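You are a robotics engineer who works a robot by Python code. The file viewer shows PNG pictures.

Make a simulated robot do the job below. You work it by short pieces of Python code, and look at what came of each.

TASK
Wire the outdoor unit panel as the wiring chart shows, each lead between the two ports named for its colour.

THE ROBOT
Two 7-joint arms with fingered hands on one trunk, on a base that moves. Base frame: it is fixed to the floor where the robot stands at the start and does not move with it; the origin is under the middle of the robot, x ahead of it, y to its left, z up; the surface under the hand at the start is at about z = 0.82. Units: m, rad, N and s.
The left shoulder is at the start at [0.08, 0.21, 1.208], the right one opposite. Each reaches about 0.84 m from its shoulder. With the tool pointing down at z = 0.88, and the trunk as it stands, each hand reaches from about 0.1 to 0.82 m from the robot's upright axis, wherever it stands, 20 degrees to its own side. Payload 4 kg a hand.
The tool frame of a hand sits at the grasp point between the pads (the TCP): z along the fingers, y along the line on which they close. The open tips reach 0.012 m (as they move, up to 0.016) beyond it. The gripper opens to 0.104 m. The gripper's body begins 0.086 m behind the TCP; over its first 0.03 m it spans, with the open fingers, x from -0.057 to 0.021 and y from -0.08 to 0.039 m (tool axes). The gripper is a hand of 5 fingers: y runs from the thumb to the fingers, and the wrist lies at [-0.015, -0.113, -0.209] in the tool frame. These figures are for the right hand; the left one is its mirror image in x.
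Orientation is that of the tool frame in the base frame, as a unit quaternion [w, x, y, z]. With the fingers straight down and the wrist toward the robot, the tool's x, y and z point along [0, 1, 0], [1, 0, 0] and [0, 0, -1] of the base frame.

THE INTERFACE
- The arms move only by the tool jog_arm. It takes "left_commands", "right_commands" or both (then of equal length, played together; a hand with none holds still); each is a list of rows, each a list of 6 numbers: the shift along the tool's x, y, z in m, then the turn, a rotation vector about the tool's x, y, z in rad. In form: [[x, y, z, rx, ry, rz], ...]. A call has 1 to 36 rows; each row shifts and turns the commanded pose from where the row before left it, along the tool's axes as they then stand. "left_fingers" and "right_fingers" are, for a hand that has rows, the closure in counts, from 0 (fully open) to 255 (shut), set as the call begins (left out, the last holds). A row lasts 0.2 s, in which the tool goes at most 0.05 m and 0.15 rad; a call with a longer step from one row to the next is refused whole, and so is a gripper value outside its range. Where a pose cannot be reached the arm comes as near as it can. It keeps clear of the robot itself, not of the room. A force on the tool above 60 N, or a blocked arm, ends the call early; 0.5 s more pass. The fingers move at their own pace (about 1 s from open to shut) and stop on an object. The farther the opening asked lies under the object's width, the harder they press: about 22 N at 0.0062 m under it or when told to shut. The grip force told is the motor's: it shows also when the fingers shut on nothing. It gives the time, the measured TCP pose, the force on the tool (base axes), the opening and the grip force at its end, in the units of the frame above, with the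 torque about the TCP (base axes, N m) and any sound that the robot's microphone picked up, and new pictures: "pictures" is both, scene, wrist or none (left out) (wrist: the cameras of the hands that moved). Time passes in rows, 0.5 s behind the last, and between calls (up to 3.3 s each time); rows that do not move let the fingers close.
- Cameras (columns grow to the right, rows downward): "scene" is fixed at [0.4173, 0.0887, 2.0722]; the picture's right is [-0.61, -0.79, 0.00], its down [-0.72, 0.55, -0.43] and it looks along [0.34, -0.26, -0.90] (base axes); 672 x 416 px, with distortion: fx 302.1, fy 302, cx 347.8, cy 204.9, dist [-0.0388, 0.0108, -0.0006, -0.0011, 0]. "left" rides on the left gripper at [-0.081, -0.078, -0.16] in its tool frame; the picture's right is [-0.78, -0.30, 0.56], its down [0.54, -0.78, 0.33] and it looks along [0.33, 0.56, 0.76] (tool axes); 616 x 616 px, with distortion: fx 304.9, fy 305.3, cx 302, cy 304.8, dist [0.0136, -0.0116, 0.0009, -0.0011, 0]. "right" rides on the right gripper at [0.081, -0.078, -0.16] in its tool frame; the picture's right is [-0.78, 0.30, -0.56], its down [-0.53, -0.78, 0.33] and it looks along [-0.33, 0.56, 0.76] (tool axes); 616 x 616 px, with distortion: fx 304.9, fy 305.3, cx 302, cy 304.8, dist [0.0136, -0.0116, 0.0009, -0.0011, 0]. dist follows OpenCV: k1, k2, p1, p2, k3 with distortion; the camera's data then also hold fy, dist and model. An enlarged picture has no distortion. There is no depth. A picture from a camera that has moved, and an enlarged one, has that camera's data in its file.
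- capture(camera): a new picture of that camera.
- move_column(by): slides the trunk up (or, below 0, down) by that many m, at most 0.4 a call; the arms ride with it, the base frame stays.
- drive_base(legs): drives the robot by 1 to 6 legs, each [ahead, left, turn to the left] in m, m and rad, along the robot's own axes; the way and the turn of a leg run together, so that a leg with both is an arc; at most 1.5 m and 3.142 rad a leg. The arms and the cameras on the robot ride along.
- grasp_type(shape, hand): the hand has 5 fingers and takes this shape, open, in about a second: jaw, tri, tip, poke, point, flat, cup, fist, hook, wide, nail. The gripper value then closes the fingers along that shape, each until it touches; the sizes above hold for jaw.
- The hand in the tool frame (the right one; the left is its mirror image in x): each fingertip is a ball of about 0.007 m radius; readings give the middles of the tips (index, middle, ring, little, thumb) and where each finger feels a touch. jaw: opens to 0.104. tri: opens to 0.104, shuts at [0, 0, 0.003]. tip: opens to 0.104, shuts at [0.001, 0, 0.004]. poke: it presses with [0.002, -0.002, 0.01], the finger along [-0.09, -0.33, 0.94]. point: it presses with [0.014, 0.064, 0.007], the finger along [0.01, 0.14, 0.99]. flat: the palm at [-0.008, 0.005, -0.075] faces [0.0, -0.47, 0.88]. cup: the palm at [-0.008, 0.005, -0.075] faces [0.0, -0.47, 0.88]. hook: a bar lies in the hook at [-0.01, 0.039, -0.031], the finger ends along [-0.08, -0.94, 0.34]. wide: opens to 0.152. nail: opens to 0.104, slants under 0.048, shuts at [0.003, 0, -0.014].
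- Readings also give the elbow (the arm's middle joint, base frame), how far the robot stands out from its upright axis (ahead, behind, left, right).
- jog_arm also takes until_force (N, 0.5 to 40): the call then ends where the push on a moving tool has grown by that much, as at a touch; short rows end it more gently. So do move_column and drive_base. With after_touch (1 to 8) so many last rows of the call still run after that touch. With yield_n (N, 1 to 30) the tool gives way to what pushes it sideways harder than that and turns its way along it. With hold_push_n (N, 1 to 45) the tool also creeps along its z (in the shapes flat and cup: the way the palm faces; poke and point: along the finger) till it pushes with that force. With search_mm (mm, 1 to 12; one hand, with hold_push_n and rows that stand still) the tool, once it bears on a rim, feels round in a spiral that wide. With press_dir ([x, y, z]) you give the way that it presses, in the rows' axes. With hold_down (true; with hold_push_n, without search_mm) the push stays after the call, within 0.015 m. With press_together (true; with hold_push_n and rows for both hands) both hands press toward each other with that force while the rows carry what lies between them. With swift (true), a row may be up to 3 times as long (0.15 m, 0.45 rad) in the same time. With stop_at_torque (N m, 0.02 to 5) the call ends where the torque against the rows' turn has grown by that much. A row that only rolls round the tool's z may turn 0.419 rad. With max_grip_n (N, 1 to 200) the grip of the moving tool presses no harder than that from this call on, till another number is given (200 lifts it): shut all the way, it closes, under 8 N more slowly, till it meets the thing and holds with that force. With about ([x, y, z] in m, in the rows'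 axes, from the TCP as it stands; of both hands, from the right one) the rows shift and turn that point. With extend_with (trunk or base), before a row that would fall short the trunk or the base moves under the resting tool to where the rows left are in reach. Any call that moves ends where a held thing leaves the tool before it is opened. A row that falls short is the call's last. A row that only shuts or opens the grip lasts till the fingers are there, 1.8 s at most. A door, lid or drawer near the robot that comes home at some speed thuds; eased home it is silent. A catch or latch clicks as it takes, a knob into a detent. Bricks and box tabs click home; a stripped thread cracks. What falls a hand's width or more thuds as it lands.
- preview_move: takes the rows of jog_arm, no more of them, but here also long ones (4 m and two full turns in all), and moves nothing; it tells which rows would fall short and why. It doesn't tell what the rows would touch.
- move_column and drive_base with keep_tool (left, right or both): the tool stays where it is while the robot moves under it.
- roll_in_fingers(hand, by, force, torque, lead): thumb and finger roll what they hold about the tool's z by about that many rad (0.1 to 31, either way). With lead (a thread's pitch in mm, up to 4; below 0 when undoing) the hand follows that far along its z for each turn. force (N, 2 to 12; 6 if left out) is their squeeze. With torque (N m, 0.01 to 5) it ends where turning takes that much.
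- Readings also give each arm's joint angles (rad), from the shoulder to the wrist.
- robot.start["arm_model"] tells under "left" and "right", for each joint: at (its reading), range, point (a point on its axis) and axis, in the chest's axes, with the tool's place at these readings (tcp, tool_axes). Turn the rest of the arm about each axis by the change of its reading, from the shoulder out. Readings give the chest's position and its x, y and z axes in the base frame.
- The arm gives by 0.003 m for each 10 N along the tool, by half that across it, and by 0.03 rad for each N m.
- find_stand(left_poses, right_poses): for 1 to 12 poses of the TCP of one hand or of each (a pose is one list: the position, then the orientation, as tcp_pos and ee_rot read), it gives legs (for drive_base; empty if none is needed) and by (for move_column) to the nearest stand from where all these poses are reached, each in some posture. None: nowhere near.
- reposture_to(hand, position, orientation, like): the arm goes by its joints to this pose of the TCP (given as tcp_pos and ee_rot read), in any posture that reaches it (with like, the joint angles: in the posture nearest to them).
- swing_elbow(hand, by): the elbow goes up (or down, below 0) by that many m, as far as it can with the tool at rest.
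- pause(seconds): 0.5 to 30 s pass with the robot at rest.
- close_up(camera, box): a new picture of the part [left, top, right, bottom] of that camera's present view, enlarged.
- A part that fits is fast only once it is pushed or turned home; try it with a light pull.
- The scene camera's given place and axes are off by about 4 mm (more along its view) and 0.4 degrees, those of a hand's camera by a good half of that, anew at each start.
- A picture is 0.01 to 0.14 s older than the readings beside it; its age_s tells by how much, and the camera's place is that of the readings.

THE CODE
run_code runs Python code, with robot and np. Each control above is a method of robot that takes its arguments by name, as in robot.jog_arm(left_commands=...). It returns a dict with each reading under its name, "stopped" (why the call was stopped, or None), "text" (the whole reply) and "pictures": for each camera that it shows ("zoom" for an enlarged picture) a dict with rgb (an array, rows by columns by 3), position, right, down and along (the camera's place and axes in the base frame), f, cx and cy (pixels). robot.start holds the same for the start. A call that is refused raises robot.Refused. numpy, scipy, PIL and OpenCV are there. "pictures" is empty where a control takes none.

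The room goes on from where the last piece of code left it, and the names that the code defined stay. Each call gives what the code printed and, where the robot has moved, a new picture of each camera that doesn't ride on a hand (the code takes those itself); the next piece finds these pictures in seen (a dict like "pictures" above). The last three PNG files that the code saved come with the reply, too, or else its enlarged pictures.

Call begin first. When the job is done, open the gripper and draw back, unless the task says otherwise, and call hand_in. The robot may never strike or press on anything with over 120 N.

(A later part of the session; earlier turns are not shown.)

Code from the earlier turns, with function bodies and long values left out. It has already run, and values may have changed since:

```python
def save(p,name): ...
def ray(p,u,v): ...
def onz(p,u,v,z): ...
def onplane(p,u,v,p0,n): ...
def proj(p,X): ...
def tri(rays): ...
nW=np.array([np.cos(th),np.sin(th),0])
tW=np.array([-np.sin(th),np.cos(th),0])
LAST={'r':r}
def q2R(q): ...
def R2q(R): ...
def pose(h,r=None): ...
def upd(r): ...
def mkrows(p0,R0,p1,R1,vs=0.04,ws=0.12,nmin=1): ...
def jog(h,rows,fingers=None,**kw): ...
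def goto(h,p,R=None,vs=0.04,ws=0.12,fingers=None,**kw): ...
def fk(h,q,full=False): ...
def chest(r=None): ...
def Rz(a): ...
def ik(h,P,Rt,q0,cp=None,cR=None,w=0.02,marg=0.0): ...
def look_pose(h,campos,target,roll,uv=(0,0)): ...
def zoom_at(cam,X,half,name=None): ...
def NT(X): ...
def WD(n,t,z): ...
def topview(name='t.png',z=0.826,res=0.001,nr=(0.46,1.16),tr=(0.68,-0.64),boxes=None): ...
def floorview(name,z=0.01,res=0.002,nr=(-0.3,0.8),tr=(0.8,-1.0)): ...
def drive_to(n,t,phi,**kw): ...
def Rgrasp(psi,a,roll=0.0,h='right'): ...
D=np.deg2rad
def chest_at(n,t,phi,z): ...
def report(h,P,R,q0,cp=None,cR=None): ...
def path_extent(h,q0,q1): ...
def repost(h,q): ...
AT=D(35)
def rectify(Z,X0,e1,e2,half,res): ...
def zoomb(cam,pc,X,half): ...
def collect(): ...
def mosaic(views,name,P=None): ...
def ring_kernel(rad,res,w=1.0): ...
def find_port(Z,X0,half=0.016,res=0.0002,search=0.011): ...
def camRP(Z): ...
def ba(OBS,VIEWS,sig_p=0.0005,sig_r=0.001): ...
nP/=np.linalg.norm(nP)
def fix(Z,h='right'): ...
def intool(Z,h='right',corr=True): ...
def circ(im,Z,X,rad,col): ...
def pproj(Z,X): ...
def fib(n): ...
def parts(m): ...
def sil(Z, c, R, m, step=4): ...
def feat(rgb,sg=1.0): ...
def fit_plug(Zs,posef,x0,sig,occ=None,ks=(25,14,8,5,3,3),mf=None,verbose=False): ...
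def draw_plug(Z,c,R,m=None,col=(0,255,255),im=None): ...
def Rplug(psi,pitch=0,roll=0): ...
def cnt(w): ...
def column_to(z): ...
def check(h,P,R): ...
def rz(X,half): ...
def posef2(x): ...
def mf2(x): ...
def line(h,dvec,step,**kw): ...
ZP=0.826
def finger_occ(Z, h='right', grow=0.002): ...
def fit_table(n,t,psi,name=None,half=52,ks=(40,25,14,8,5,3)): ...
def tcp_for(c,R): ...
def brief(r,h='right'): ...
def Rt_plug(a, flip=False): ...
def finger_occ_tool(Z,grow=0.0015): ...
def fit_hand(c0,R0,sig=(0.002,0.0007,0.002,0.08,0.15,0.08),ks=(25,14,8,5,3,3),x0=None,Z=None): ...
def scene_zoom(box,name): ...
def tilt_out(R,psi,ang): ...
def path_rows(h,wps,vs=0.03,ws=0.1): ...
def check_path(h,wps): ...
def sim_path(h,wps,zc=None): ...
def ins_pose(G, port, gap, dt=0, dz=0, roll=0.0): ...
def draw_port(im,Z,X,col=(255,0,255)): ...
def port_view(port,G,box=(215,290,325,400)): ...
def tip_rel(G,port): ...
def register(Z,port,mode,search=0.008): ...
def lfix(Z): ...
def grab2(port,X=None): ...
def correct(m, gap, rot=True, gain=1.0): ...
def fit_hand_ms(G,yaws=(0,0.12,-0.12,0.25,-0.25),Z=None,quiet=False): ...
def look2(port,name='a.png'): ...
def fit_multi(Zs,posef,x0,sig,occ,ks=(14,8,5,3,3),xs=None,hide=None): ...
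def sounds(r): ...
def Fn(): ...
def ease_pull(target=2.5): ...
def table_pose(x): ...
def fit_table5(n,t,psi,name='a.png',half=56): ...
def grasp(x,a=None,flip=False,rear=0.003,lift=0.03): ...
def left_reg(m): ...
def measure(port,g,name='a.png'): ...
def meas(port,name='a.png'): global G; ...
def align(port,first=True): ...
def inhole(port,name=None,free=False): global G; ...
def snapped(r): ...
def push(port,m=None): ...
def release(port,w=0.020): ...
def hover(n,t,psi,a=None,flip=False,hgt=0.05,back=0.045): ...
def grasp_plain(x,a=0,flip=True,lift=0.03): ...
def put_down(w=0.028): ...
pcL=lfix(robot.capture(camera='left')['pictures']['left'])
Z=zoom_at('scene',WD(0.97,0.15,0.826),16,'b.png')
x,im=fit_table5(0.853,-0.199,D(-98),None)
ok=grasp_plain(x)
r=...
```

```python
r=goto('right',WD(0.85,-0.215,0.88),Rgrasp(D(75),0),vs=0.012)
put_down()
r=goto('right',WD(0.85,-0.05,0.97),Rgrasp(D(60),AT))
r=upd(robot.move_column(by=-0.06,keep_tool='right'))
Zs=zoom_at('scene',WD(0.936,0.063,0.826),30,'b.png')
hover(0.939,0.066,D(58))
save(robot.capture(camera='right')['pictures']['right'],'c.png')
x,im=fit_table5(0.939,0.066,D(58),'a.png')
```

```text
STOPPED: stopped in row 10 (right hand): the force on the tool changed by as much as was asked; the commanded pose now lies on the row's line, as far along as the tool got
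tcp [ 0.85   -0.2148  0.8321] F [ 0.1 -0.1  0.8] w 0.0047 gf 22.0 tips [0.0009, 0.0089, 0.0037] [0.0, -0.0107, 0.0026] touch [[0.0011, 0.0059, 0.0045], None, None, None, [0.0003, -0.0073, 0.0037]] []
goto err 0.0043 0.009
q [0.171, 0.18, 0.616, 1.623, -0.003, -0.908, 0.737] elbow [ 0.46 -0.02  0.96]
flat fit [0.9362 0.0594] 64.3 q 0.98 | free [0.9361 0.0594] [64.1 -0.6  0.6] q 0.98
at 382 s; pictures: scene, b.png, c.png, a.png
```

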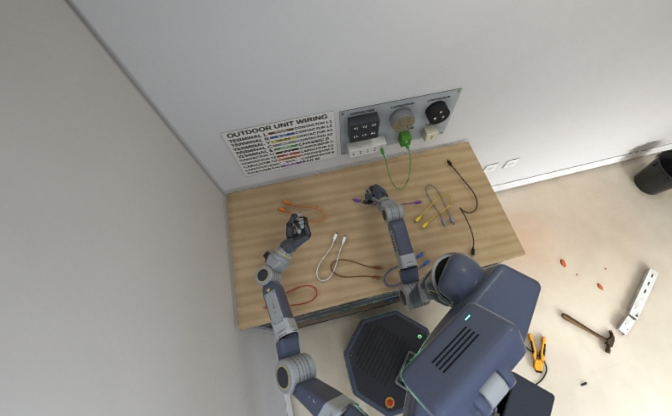

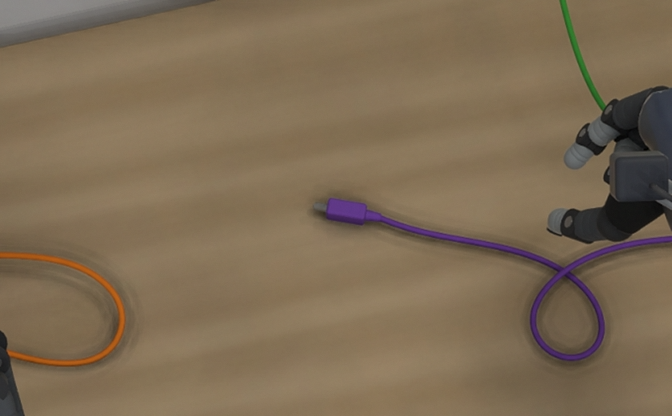

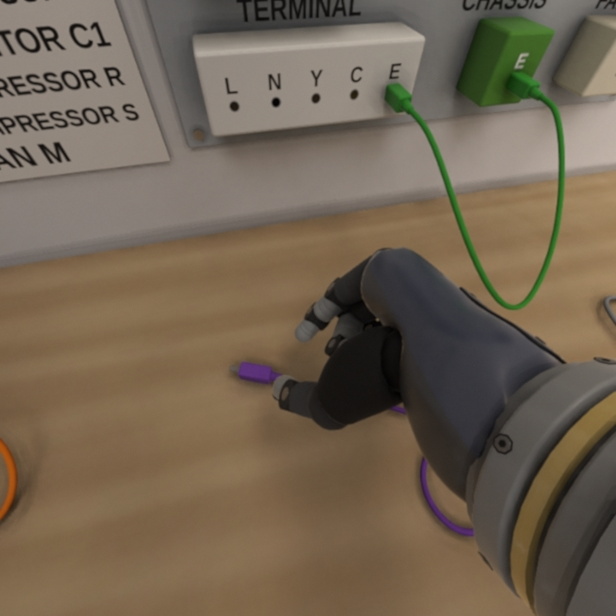

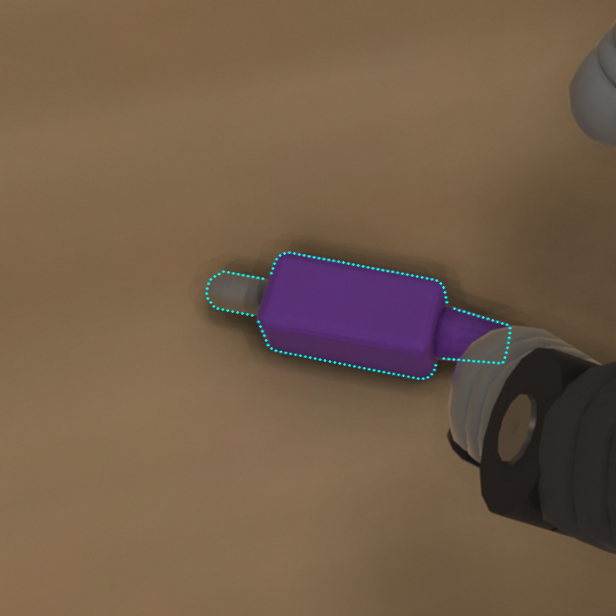

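```python
G=grasp(x)
if G is not None:
    r=goto('right',WD(0.90,0.0,1.08),Rgrasp(D(64),AT),vs=0.02)
    column_to(1.42)
    wps=[(WD(0.82,-0.07,1.30),Rgrasp(D(60),D(45)))]
    if check_path('right',wps): r=jog('right',path_rows('right',wps,0.012,0.07)); upd(robot.pause(seconds=3)); brief(r); print(r['right_joint angles'])
    scene_zoom([300,110,500,280],'b.png')
    save(robot.capture(camera='right')['pictures']['right'],'c.png')
```

```text
STOPPED: stopped in row 8 (right hand): the force on the tool changed by as much as was asked; the commanded pose now lies on the row's line, as far along as the tool got
tcp [0.9344 0.057  0.8329] F [0.4 0.4 0.7] w 0.0263 gf 0.0 tips [-0.0006, 0.0218, 0.004] [0.0006, -0.0211, 0.0033] touch [None, None, None, None, [-0.0054, -0.0226, 0.0122]] []
plug in tool before closing [-2.2  1.6  6.8] dpsi 0.1 q 0.91
tcp [0.9337 0.0565 0.8625] F [ 0.3 -0.4  0.4] w 0.0077 gf 9.7 tips [0.0011, 0.011, 0.0039] [0.0006, -0.0114, 0.003] touch [[0.0014, 0.0057, 0.0041], None, None, None, [0.0006, -0.0052, 0.0039]] []
hand: c [0.2 1.6 7.7] roll,pitch(dn),yaw [ 3.8 -0.6  1.4] q 0.88
tcp [ 0.8188 -0.0706  1.3004] F [-0.7 -0.5  0.4] w 0.009 gf 9.9 tips [0.0012, 0.0102, 0.0028] [0.0013, -0.0115, 0.0028] touch [[0.001, 0.0058, 0.0027], None, None, None, [0.0008, -0.0062, 0.003]] []
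[0.581, 0.688, 0.747, 2.229, 0.229, -2.016, 0.386]
at 402 s; pictures: scene, a.png, b.png, c.png
```

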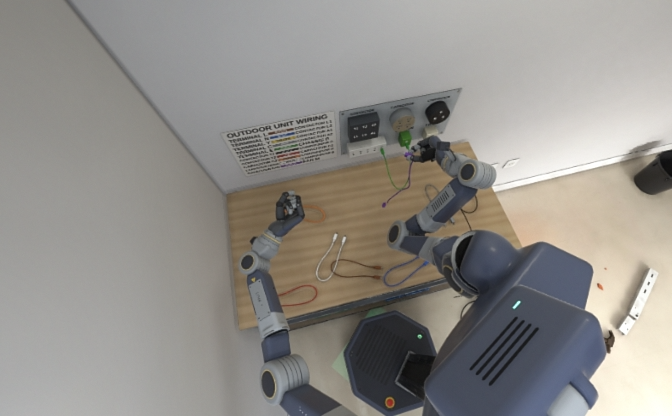

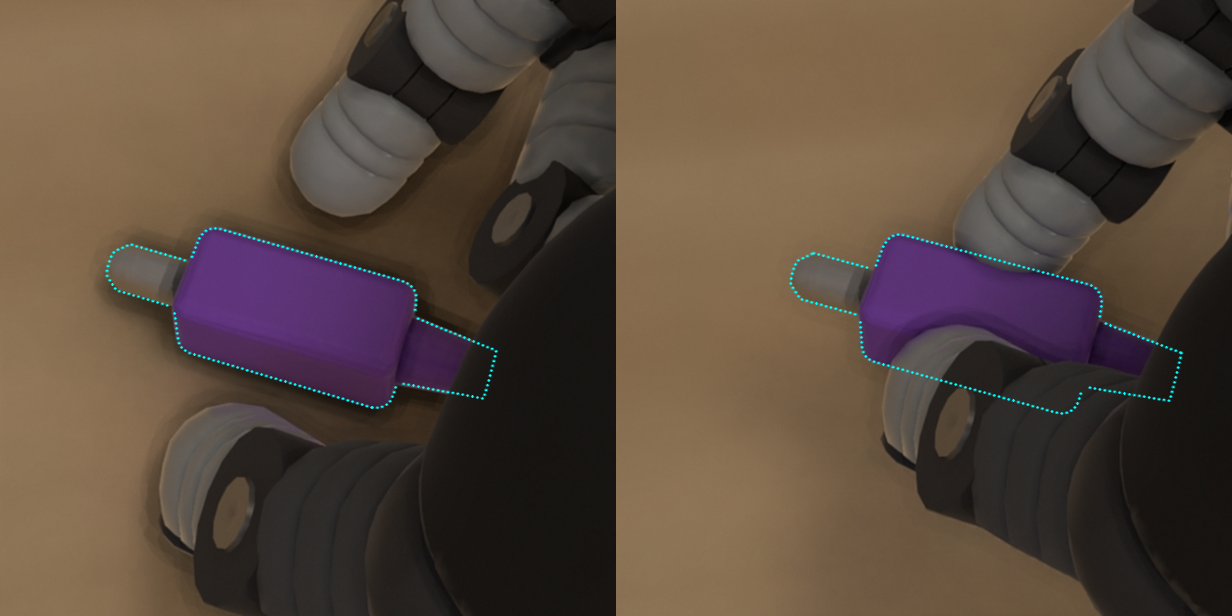

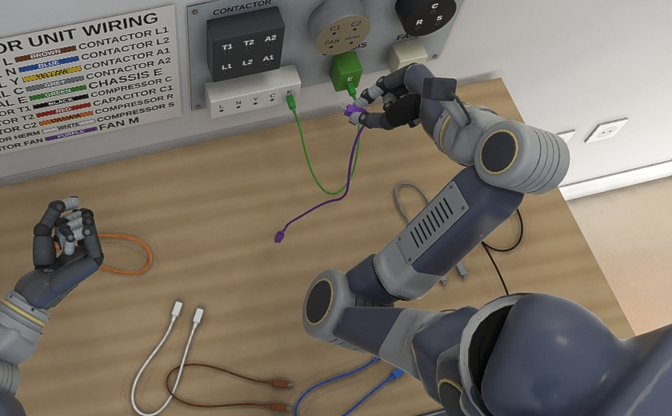

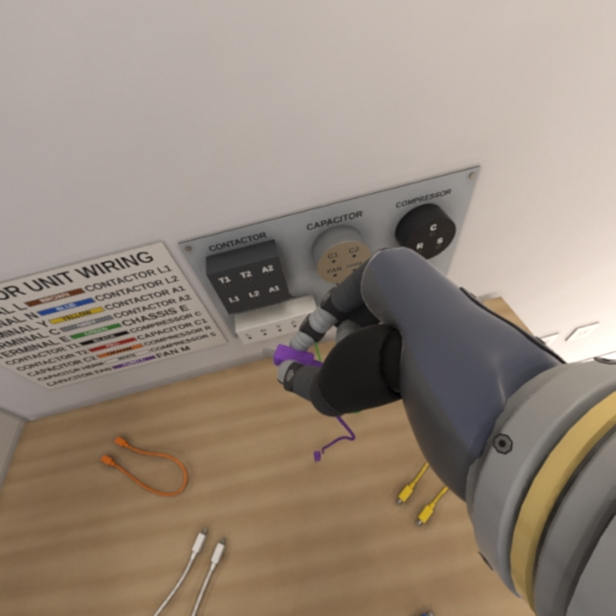

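```python
Sx=robot.capture(camera='scene')['pictures']['scene']; pc=fix(robot.capture(camera='right')['pictures']['right'])
X,res=tri([ray(Sx,384,206),ray(pc,318,456)]); print(NT(X),res)
wps=[(WD(0.80,-0.085,1.27),Rgrasp(D(55),D(50))),(WD(0.83,-0.13,1.22),Rgrasp(D(45),D(48))),(WD(0.89,-0.22,1.13),Rgrasp(D(25),D(42)))]
if check_path('right',wps): r=jog('right',path_rows('right',wps,0.01,0.05)); print(r['right_joint angles'])
r=upd(robot.move_column(by=-0.10))
r=upd(robot.move_column(by=-0.08,keep_tool='right'))
wps=[(WD(0.96,-0.29,1.0),Rgrasp(D(10),AT)),(WD(1.02,-0.33,0.965),Rgrasp(D(0),AT))]
if check_path('right',wps): r=jog('right',path_rows('right',wps,0.012,0.05)); print(r['right_joint angles'],NT(r['right_elbow']))
T=topview('t.png',nr=(0.62,1.16),tr=(0.44,-0.6))
save(np.rot90(robot.capture(camera='left')['pictures']['left']['rgb'],2).copy(),'b.png'); print(NT(pose('left')[0]),chest()[0])
```

```text
[ 0.86   -0.0463  0.8624] [np.float64(0.003500568031593939), np.float64(0.003500568031594098)]
[0.382, 0.335, 1.023, 1.84, -0.03, -1.108, 0.661]
[0.737, 0.932, 0.827, 1.086, -0.88, -0.941, 1.166] [ 0.6635 -0.0283  1.0511]
[0.8075 0.3099 1.1123] [ 0.2278 -0.0552  1.2422]
at 419 s; pictures: scene, t.png, b.png
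```

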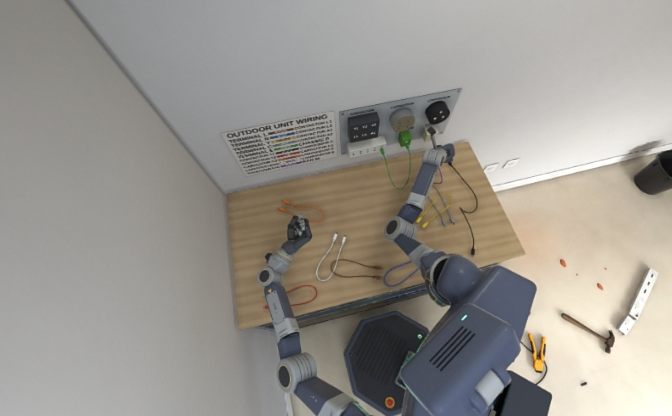

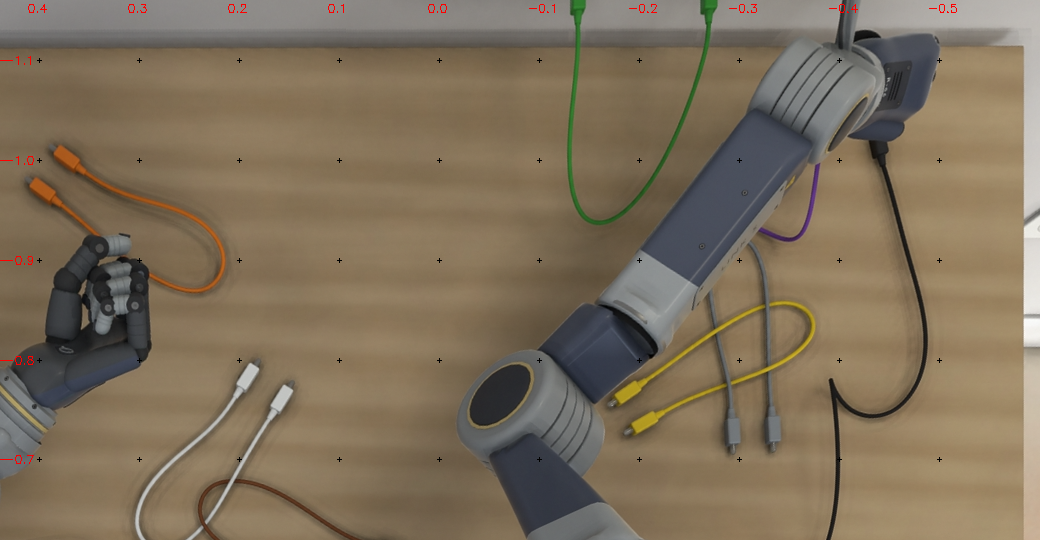

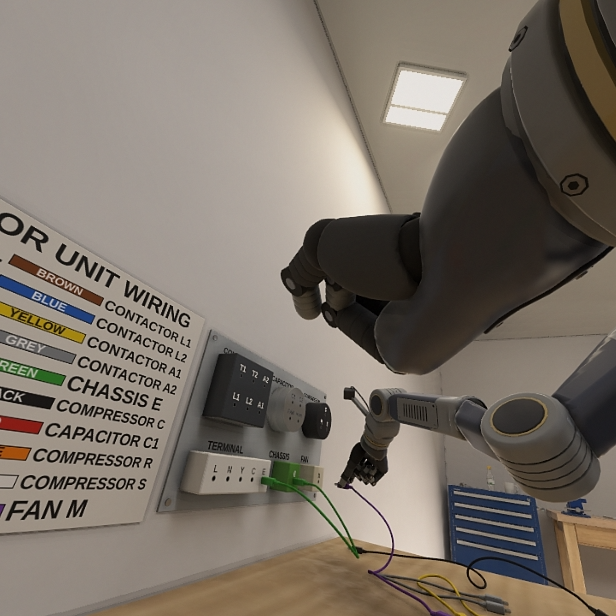

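```python
def align(port,first=True):
    if first:
        g,_,qq=fit_hand_ms(G,quiet=True)
        Pi,Ri=ins_pose(G,port,0.018,dz=-0.002)
        if not check('right',Pi+nP*0.035,Ri): return None
        goto('right',Pi,Ri,vs=0.012,ws=0.06); upd(robot.pause(seconds=1.0))
    m=meas(port); 
    for i,gap in enumerate((0.007,0.0045,0.0045,0.0045)):
        if not m['ok']: print('measure not trusted'); return None
        if m['tip'][0]>-0.006 and np.abs(m['tip'][1:]).max()<0.0006 and np.abs(m['ang']).max()<D(2): return m
        correct(m,gap,gain=1.0 if i<2 else 0.6); upd(robot.pause(seconds=0.7)); m=meas(port)
    return m if m['ok'] and np.abs(m['tip'][1:]).max()<0.0009 else None
m=align('M'); print(m is not None)
```

```text
M tip n,t,z [-19.4   1.    0.8] yaw,pitch [-0.8  0.8] q 0.80 ringR 0.78/1.2 ringL 0.81/1.8 c_tool [ 1.  -0.1  5.4]
M tip n,t,z [-6.5 -0.  -0. ] yaw,pitch [0.1 0.4] q 0.74 ringR 0.70/0.5 ringL 0.76/0.1 c_tool [0.9 0.1 5.6]
M tip n,t,z [-4.7 -0.7 -0.2] yaw,pitch [-0.  0.] q 0.74 ringR 0.65/1.6 ringL 0.75/0.1 c_tool [ 1.1 -0.2  5.1]
M tip n,t,z [-4.2  0.1  0.2] yaw,pitch [0. 0.] q 0.70 ringR 0.62/0.9 ringL 0.74/0.1 c_tool [ 1.  -0.1  5.3]
True
at 425 s; pictures: scene, a.png
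```

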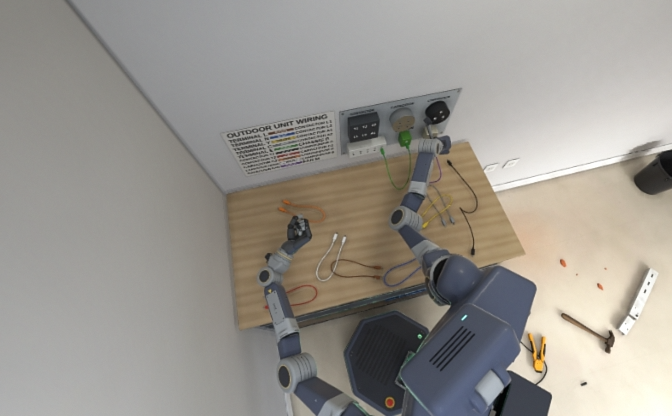

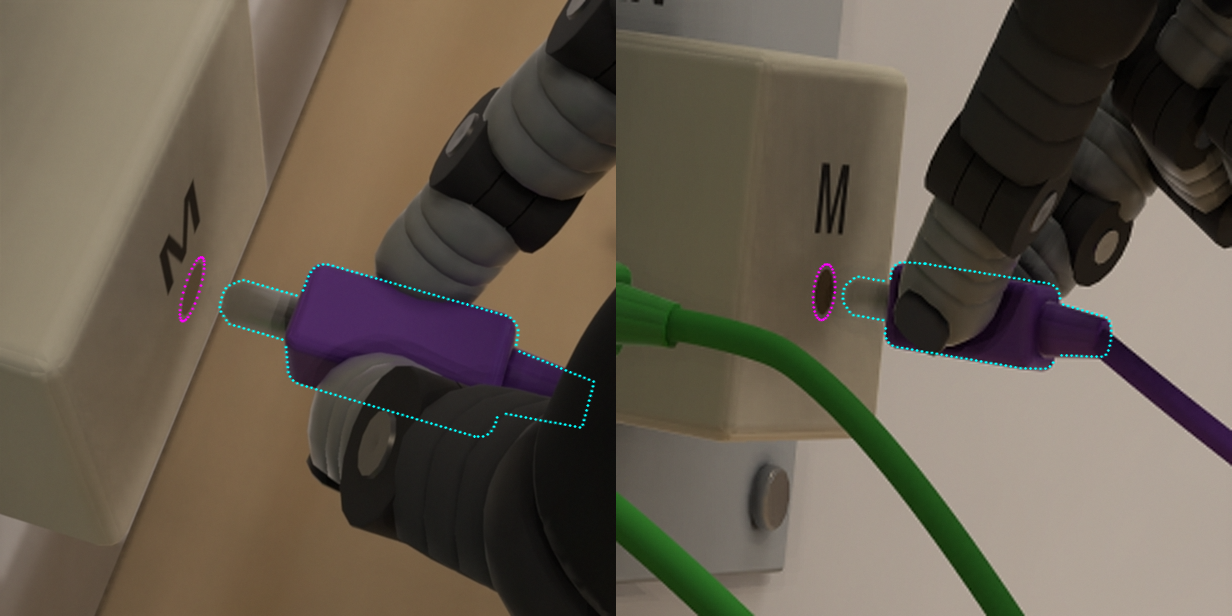

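```python
ok=push('M',m); print(ok)
if ok:
    release('M')
    r=goto('right',WD(0.95,-0.36,1.10),Rgrasp(D(20),AT))
    r=goto('right',WD(0.90,-0.40,1.10),Rgrasp(D(80),AT)); print(r['right_joint angles'])
    T=topview('t.png',nr=(0.62,1.16),tr=(0.44,-0.6))
    save(robot.capture(camera='right')['pictures']['right'],'c.png')
```

```text
depth 1.9 lat -1.5 0.1 yaw,pitch,roll [-0.5 -2.6 -0.3] q 0.65 F [-2.7 -0.4  0.1] gf 15.4 []
 depth 2.2 lat 0.5 -1.5 yaw,pitch,roll [-0.4  1.8 -1. ] q 0.79 F [-4.   0.5 -0.1] gf 22.0 []
 depth 4.3 lat 0.4 0.2 yaw,pitch,roll [ 0.7  0.5 -1.8] q 0.79 F [-5.8  0.3  0.8] gf 22.2 []
 depth 4.8 lat 0.3 -0.6 yaw,pitch,roll [ 2.9  0.1 -2.4] q 0.76 F [-10.2   0.9   1.7] gf 22.0 []
 SNAP [-8.4  1.   1.7]
 home F [-9.   1.2  1.1]
True
pull F [ 3.3  1.2 -0.3] steps 4 tcp [ 1.0717 -0.3299  0.9635]
tcp [ 1.0711 -0.3295  0.9639] F [ 0.2 -0.6 -0.2] w 0.0205 gf 0.1 tips [0.0007, 0.0186, 0.0045] [0.0007, -0.0179, 0.003] touch None []
pulled back mm 3.9 []
[1.525, 1.417, 0.85, 0.574, 0.016, -1.773, -0.581]
at 449 s; pictures: scene, a.png, t.png, c.png
```

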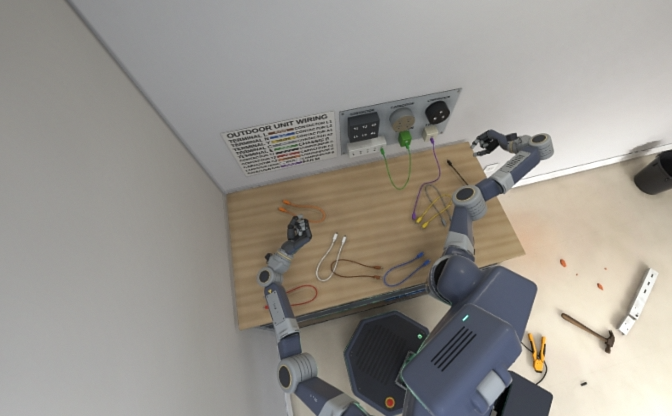

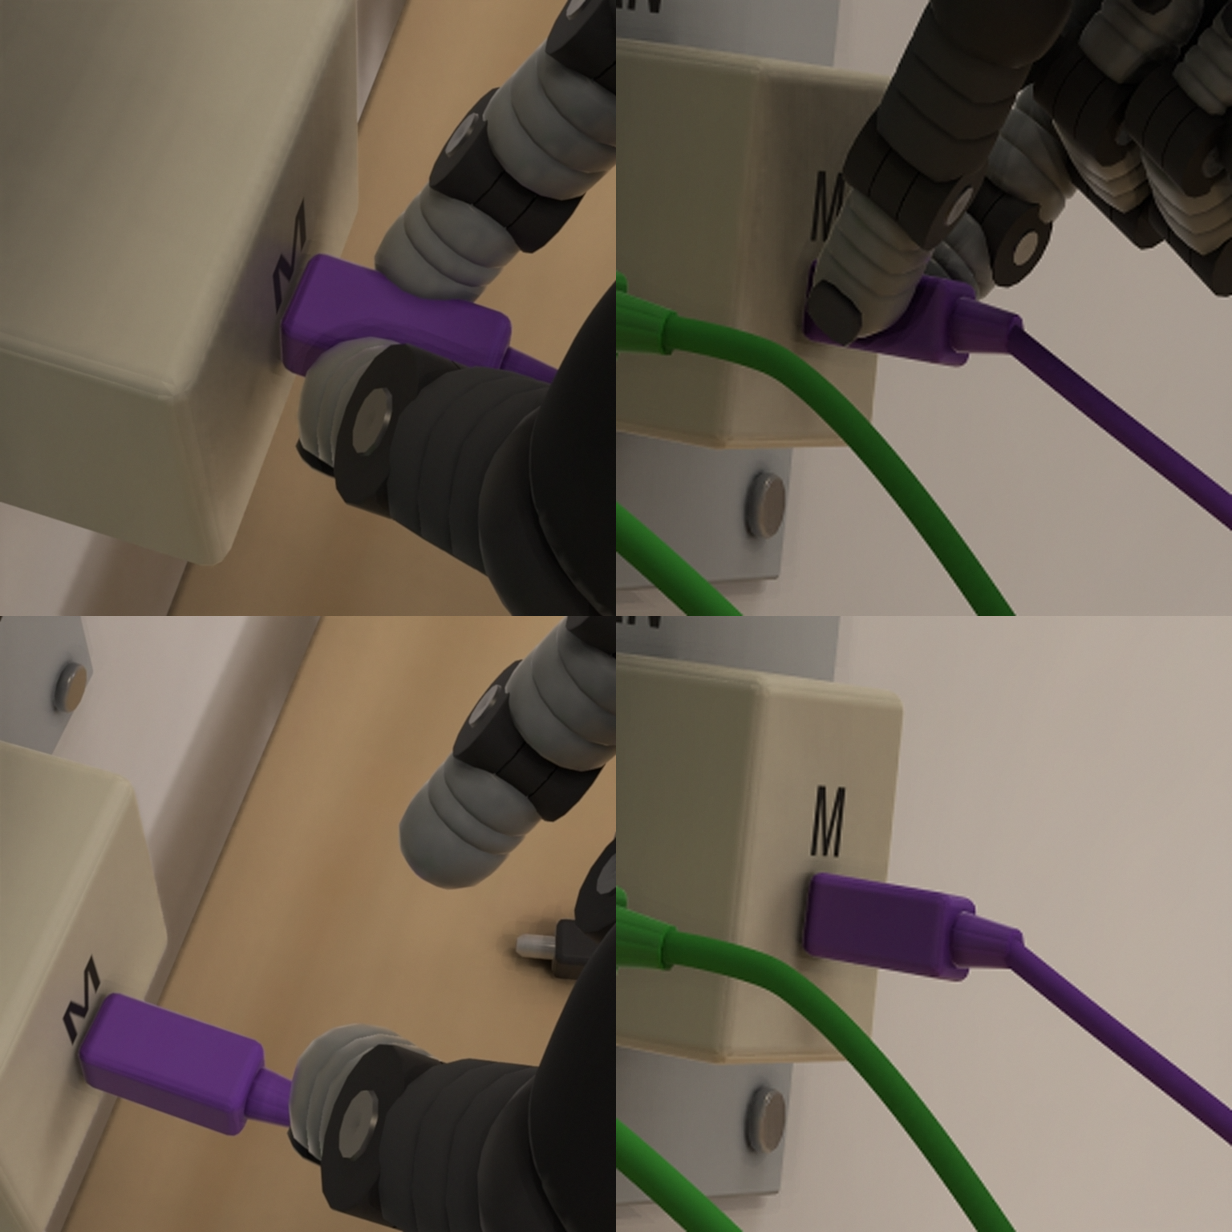

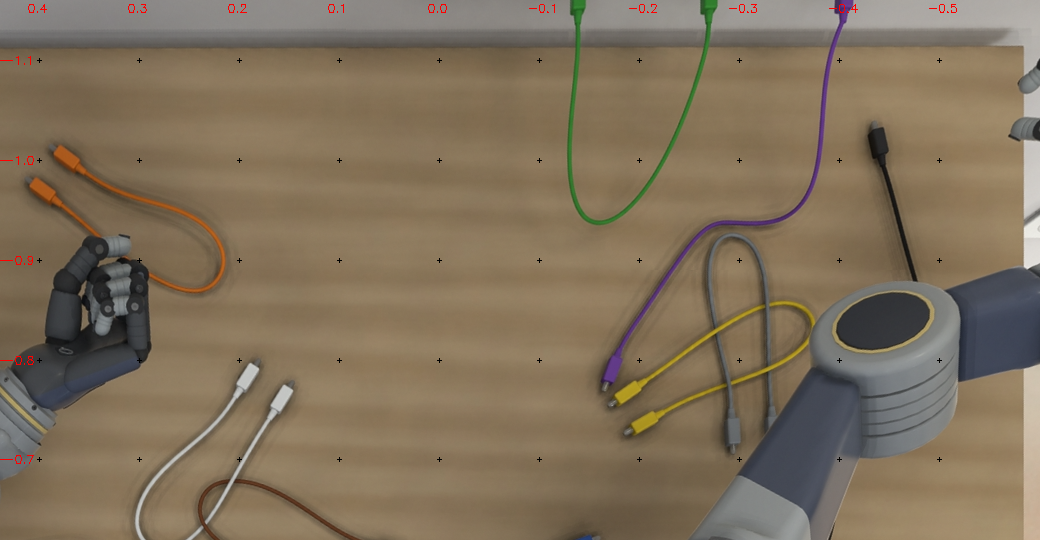

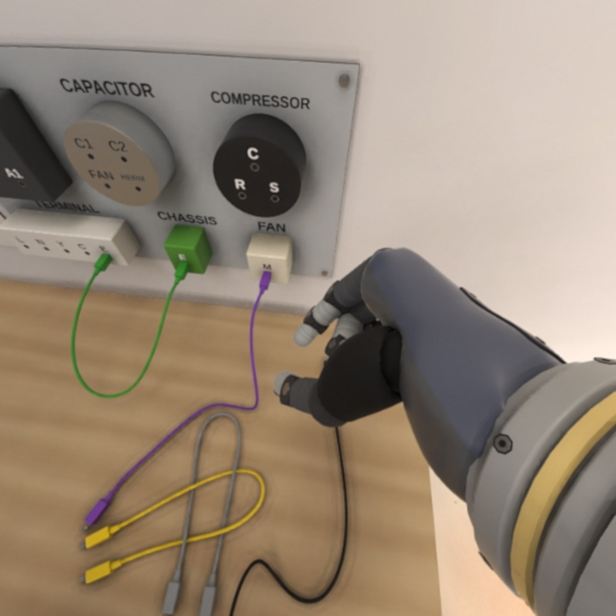

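```python
r=goto('right',WD(0.85,-0.25,1.02),Rgrasp(D(110),AT))
r=upd(robot.move_column(by=0.08,keep_tool='right'))
hover(0.79,-0.168,D(153),hgt=0.06,back=0.05)
x,im=fit_table5(0.79,-0.168,D(153),'a.png',half=70)
save(robot.capture(camera='right')['pictures']['right'],'c.png')
```

```text
right hand would fall short: row 3 (row 3: joint 4 at its end (1 is at the shoulder); short by 0.028 m and 0.14 rad; the last pose is in reach with the trunk moved by -0.05 m; with extend_with the robot looks for a place from which the rows are in reach)
Traceback (most recent call last):
  File "code74", line 4, in <module>
    hover(0.79,-0.168,D(153),hgt=0.06,back=0.05)
    ~~~~~^^^^^^^^^^^^^^^^^^^^^^^^^^^^^^^^^^^^^^^
  File "code63", line 8, in hover
    if not check('right',P,Rg): raise RuntimeError('out of reach')
                                ^^^^^^^^^^^^^^^^^^^^^^^^^^^^^^^^^^
RuntimeError: out of reach
at 453 s; pictures: scene
```

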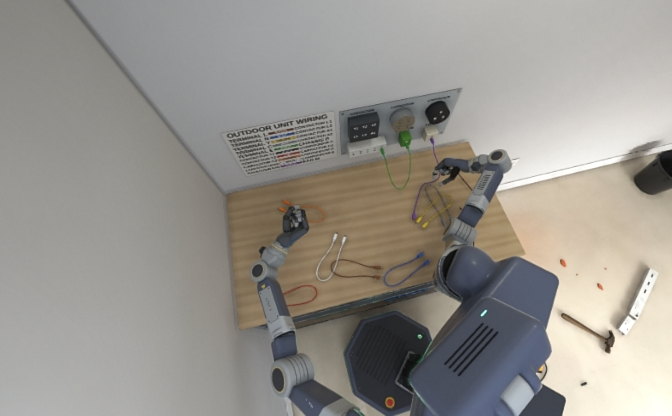

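```python
def grasp_wps(n,t,psi,a=None):
    a=AT if a is None else a; Rg=Rgrasp(psi,a); d=np.cos(psi)*nW+np.sin(psi)*tW
    return [(tcp_for(WD(n,t,ZP+0.055)-d*0.045,Rg),Rg),(tcp_for(WD(n,t,0.829),Rg),Rg)]
print(LAST['r']['right_joint angles'])
for zc in (1.28,1.24,1.2):
    print(zc); sim_path('right',grasp_wps(0.79,-0.168,D(153)),zc)
```

```text
[1.552, 0.845, 0.084, 0.908, 0.819, -1.874, -0.738]
1.28
[ 1.36  1.14 -0.07  0.06  0.68 -1.81 -1.5 ] 0.0 0.001 [ 0.66 -0.2   1.14] [ 0.9  -0.35  1.05]
[ 1.38  0.87 -0.08  0.38  0.68 -1.85 -1.47] 0.0 0.0 [ 0.61 -0.18  1.07] [ 0.86 -0.33  0.99]
1.24
[ 1.38  1.06 -0.1   0.34  0.75 -1.97 -1.36] 0.0 0.0 [ 0.64 -0.2   1.08] [ 0.9  -0.35  1.05]
[ 1.4   0.83 -0.11  0.58  0.74 -1.98 -1.35] 0.0 0.0 [ 0.6  -0.17  1.02] [ 0.86 -0.33  0.99]
1.2
[ 1.47  1.08 -0.48  0.49  1.15 -2.01 -1.2 ] 0.0 0.0 [ 0.63 -0.22  1.04] [ 0.9  -0.35  1.05]
[ 1.55  0.86 -0.5   0.73  1.11 -1.99 -1.18] 0.0 0.0 [ 0.58 -0.21  0.99] [ 0.86 -0.33  0.99]
at 453 s; pictures: none, as the robot has not moved
```

```python
r=upd(robot.move_column(by=float(1.25-chest()[0][2]),keep_tool='right')); print(r['stopped'])
hover(0.79,-0.168,D(150),hgt=0.05,back=0.04)
x,im=fit_table5(0.79,-0.168,D(153),'a.png',half=70)
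save(robot.capture(camera='right')['pictures']['right'],'c.png')
```

```text
None
q [1.408, 1.009, -0.122, 0.391, 0.782, -1.944, -1.332] elbow [ 0.63 -0.19  1.07]
flat fit [ 0.7929 -0.1661] 159.1 q 0.94 | free [ 0.7929 -0.1663] [158.8  -0.9  -0.9] q 0.93
at 457 s; pictures: scene, a.png, c.png
```

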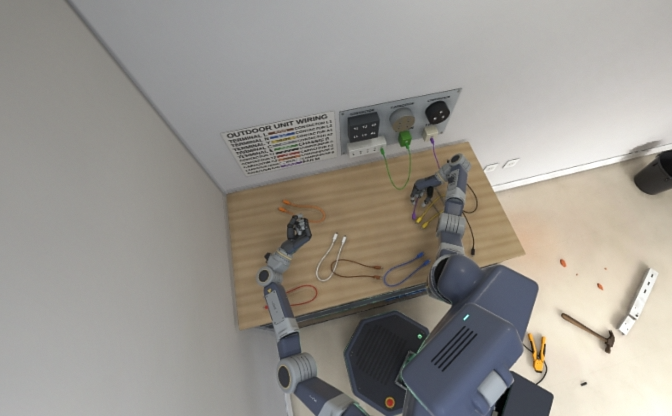

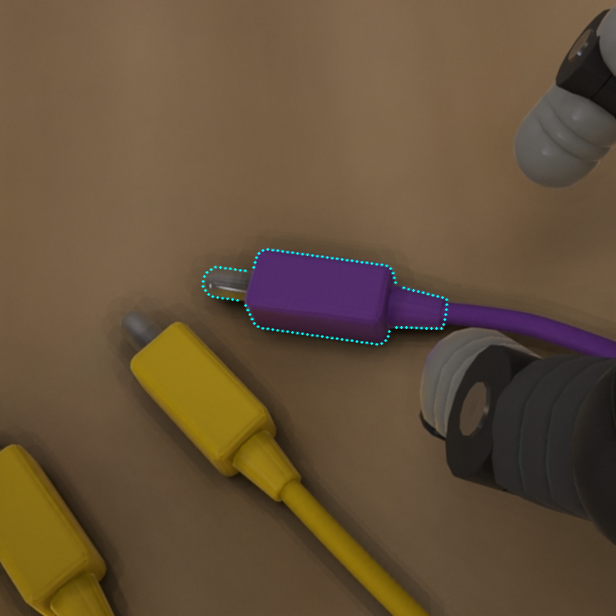

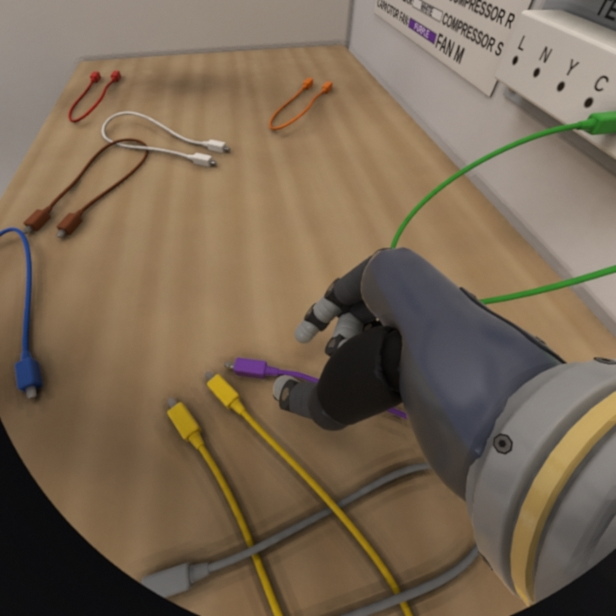

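```python
wps=grasp_wps(x[0],x[1],x[2]); sim_path('right',wps)
r=jog('right',[[0]*6]*2,fingers=cnt(0.023))
if check_path('right',wps[1:]):
    G=grasp(x,rear=0.004); print(LAST['r']['right_joint angles'])
```

```text
[ 1.32  1.19 -0.16  0.07  0.75 -1.9  -1.51] 0.0 0.0 [ 0.67 -0.19  1.12] [ 0.92 -0.34  1.05]
[ 1.37  0.9  -0.17  0.43  0.74 -1.94 -1.46] 0.0 0.0 [ 0.62 -0.18  1.05] [ 0.88 -0.32  0.99]
STOPPED: stopped in row 7 (right hand): the force on the tool changed by as much as was asked; the commanded pose now lies on the row's line, as far along as the tool got
tcp [ 0.7979 -0.1691  0.8322] F [ 0.6 -0.1  2.4] w 0.0239 gf 0.0 tips [0.0, 0.0186, 0.0019] [0.0, -0.0184, 0.0032] touch [None, None, None, None, [-0.0055, -0.0205, 0.0119]] []
plug in tool before closing [2.5 0.9 9.3] dpsi 0.2 q 0.81
tcp [ 0.7983 -0.1707  0.862 ] F [-0.9 -0.  -0.5] w 0.0069 gf 9.7 tips [0.0007, 0.0111, 0.0039] [0.0021, -0.0103, 0.0038] touch [[0.0012, 0.0055, 0.004], None, None, None, [0.0003, -0.0056, 0.003]] []
hand: c [ 3.1  0.9 10.8] roll,pitch(dn),yaw [ 11.4   7.  -13.3] q 0.26
[1.412, 0.899, -0.258, 0.559, 0.85, -2.021, -1.37]
at 466 s; pictures: scene, a.png
```

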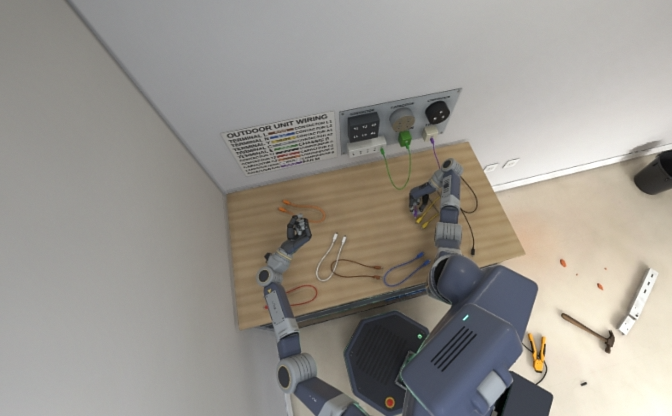

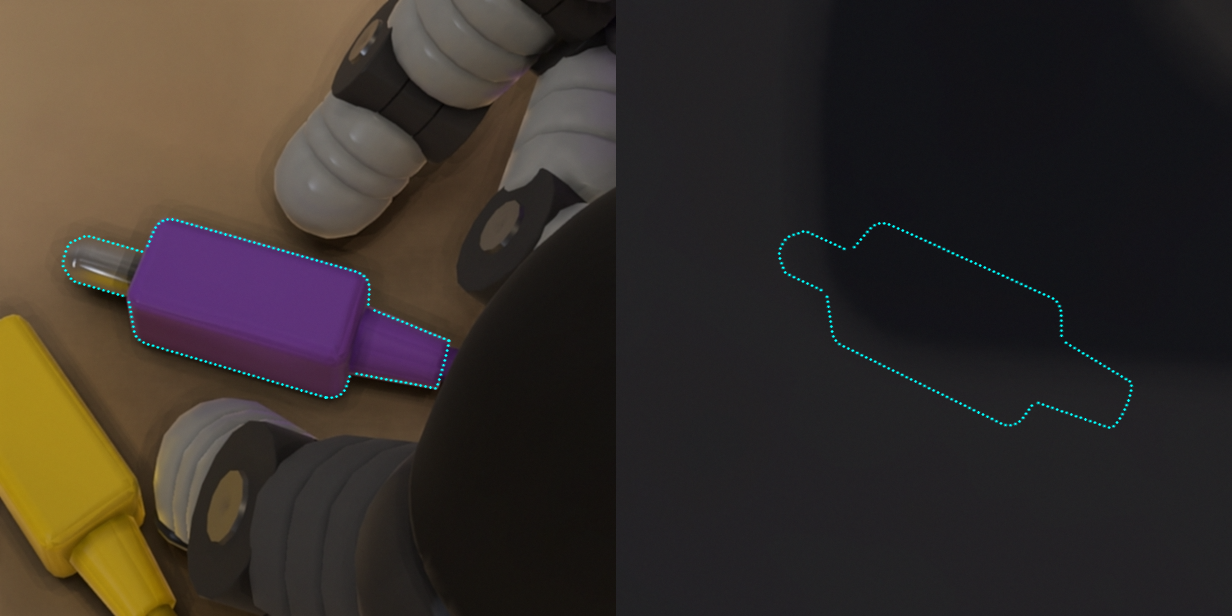

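```python
G=(np.array([0.003,0.001,0.0095]),Rt_plug(AT))
wps=[(WD(0.82,-0.16,0.88),Rgrasp(D(130),AT)),(WD(0.86,-0.15,0.96),Rgrasp(D(90),AT))]
r=jog('right',path_rows('right',wps,0.012,0.06)); r=upd(robot.pause(seconds=1)); brief(r); print(r['right_joint angles'])
G,im,qq=fit_hand_ms(G); save(im,'a.png')
wps=[(WD(0.93,-0.15,1.06),Rgrasp(D(45),AT)),(WD(1.02,-0.158,1.085),Rgrasp(D(0),AT))]
sim_path('right',wps)
if check_path('right',wps): r=jog('right',path_rows('right',wps,0.012,0.06)); print(r['right_joint angles'],NT(r['right_elbow']))
save(np.rot90(robot.capture(camera='left')['pictures']['left']['rgb'],2).copy(),'b.png')
```

```text
tcp [ 0.8599 -0.1494  0.9602] F [0.1 0.7 0. ] w 0.0068 gf 9.6 tips [0.0007, 0.0111, 0.0039] [0.0021, -0.0103, 0.0038] touch [[0.0008, 0.0056, 0.0038], None, None, None, [0.0003, -0.0051, 0.0025]] []
[1.408, 0.499, 0.021, 1.525, 0.808, -1.67, -0.188]
hand: c [2.5 1.7 8.8] roll,pitch(dn),yaw [ 1.7  0.3 -1.7] q 0.99
[ 1.13  0.6  -0.01  1.8   0.15 -1.55  0.74] 0.0 0.0 [ 0.58 -0.1   0.99] [ 0.76 -0.16  1.22]
[ 0.88  0.93 -0.19  1.3  -0.53 -1.66  1.64] 0.0 0.0 [ 0.66 -0.08  1.05] [ 0.89 -0.04  1.25]
[0.869, 0.923, -0.154, 1.316, -0.55, -1.658, 1.611] [ 0.6589 -0.0741  1.0512]
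at 478 s; pictures: scene, a.png, b.png
```

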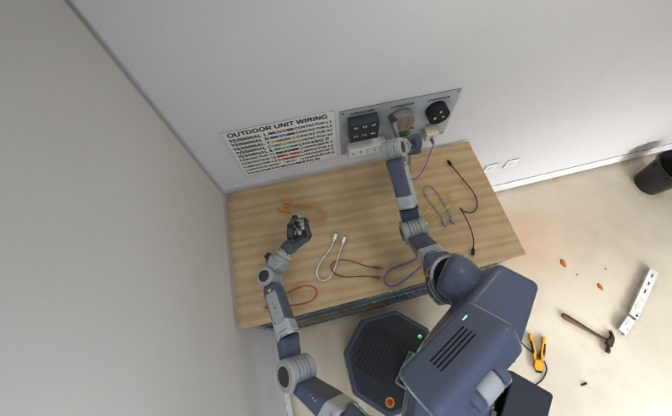

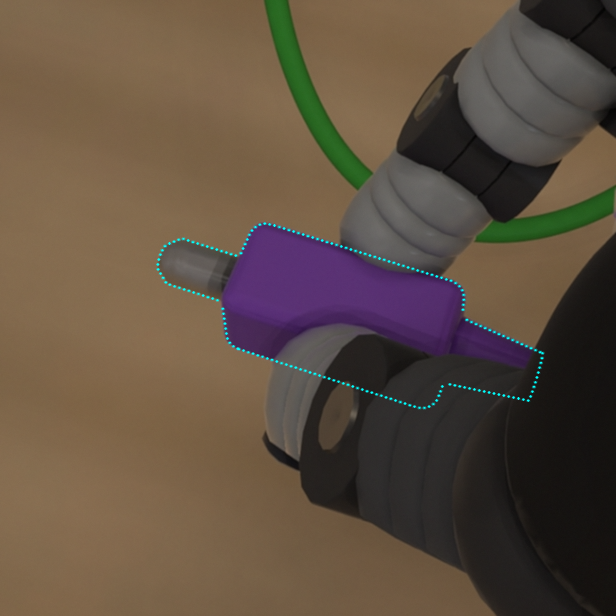

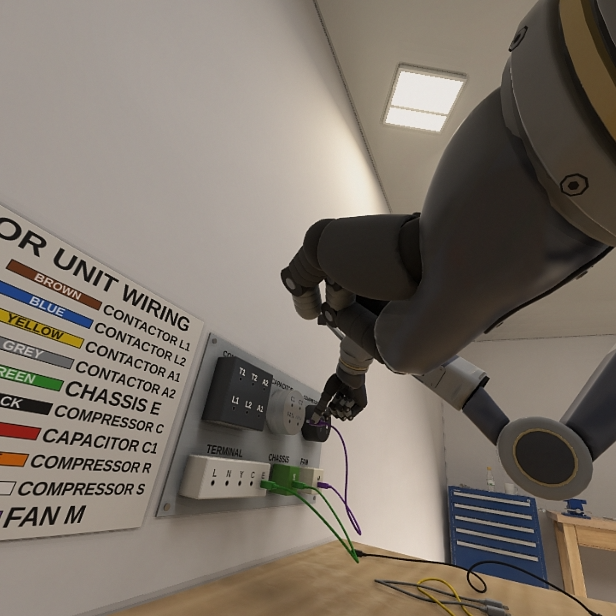

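```python
def do_insert(port,first=True):
    m=align(port,first)
    if m is None: print('not aligned'); return False
    save(m['im'],'b.png')
    ok=push(port,m); print('pushed',ok)
    if ok: release(port)
    return ok
ok=do_insert('FAN')
```

```text
FAN tip n,t,z [-18.2   0.2   1.8] yaw,pitch [0.7 4.3] q 0.81 ringR 0.80/0.9 ringL 0.83/2.5 c_tool [3.2 1.  7.7]
FAN tip n,t,z [-6.6  0.7  0.5] yaw,pitch [0.3 0. ] q 0.74 ringR 0.75/1.4 ringL 0.80/0.1 c_tool [3.6 0.4 6.3]
FAN tip n,t,z [-4.7  0.1 -0.1] yaw,pitch [ 0.2 -0. ] q 0.75 ringR 0.75/1.0 ringL 0.80/0.1 c_tool [3.5 0.6 6.7]
STOPPED: stopped in row 11 (right hand): the force on the tool changed by as much as was asked; the commanded pose now lies on the row's line, as far along as the tool got
 depth 2.1 lat 0.3 0.8 yaw,pitch,roll [-0.3  0.4  1.5] q 0.87 F [-2.2 -0.5  0.2] gf 19.0 []
 depth 2.7 lat 0.2 -0.7 yaw,pitch,roll [ 4.2 -0.9 -0. ] q 0.84 F [-2.9 -0.3  0.3] gf 21.2 []
 depth 2.8 lat 0.2 2.1 yaw,pitch,roll [-0.1  1.5  0. ] q 0.76 F [-4.3 -0.6  0.9] gf 21.9 []
 depth 4.9 lat 0.4 2.7 yaw,pitch,roll [ 1.2 -0.1 -0.2] q 0.84 F [-7.9 -1.   1. ] gf 22.1 []
 depth 5.1 lat 0.2 0.3 yaw,pitch,roll [ 1.4 -2.1  0.2] q 0.80 F [-12.1  -1.    1.9] gf 21.4 []
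 SNAP [-10.4  -1.1   1.4]
 home F [-10.6  -1.1   0.9]
pushed True
pull F [ 3.  -0.2 -1.3] steps 4 tcp [ 1.0704 -0.1566  1.0832]
tcp [ 1.0704 -0.1562  1.0836] F [-0.4  0.1 -0.1] w 0.0184 gf 0.0 tips [0.0001, 0.0169, 0.0043] [0.0, -0.018, 0.0031] touch None []
pulled back mm 3.5 []
at 505 s; pictures: scene, b.png, a.png
```

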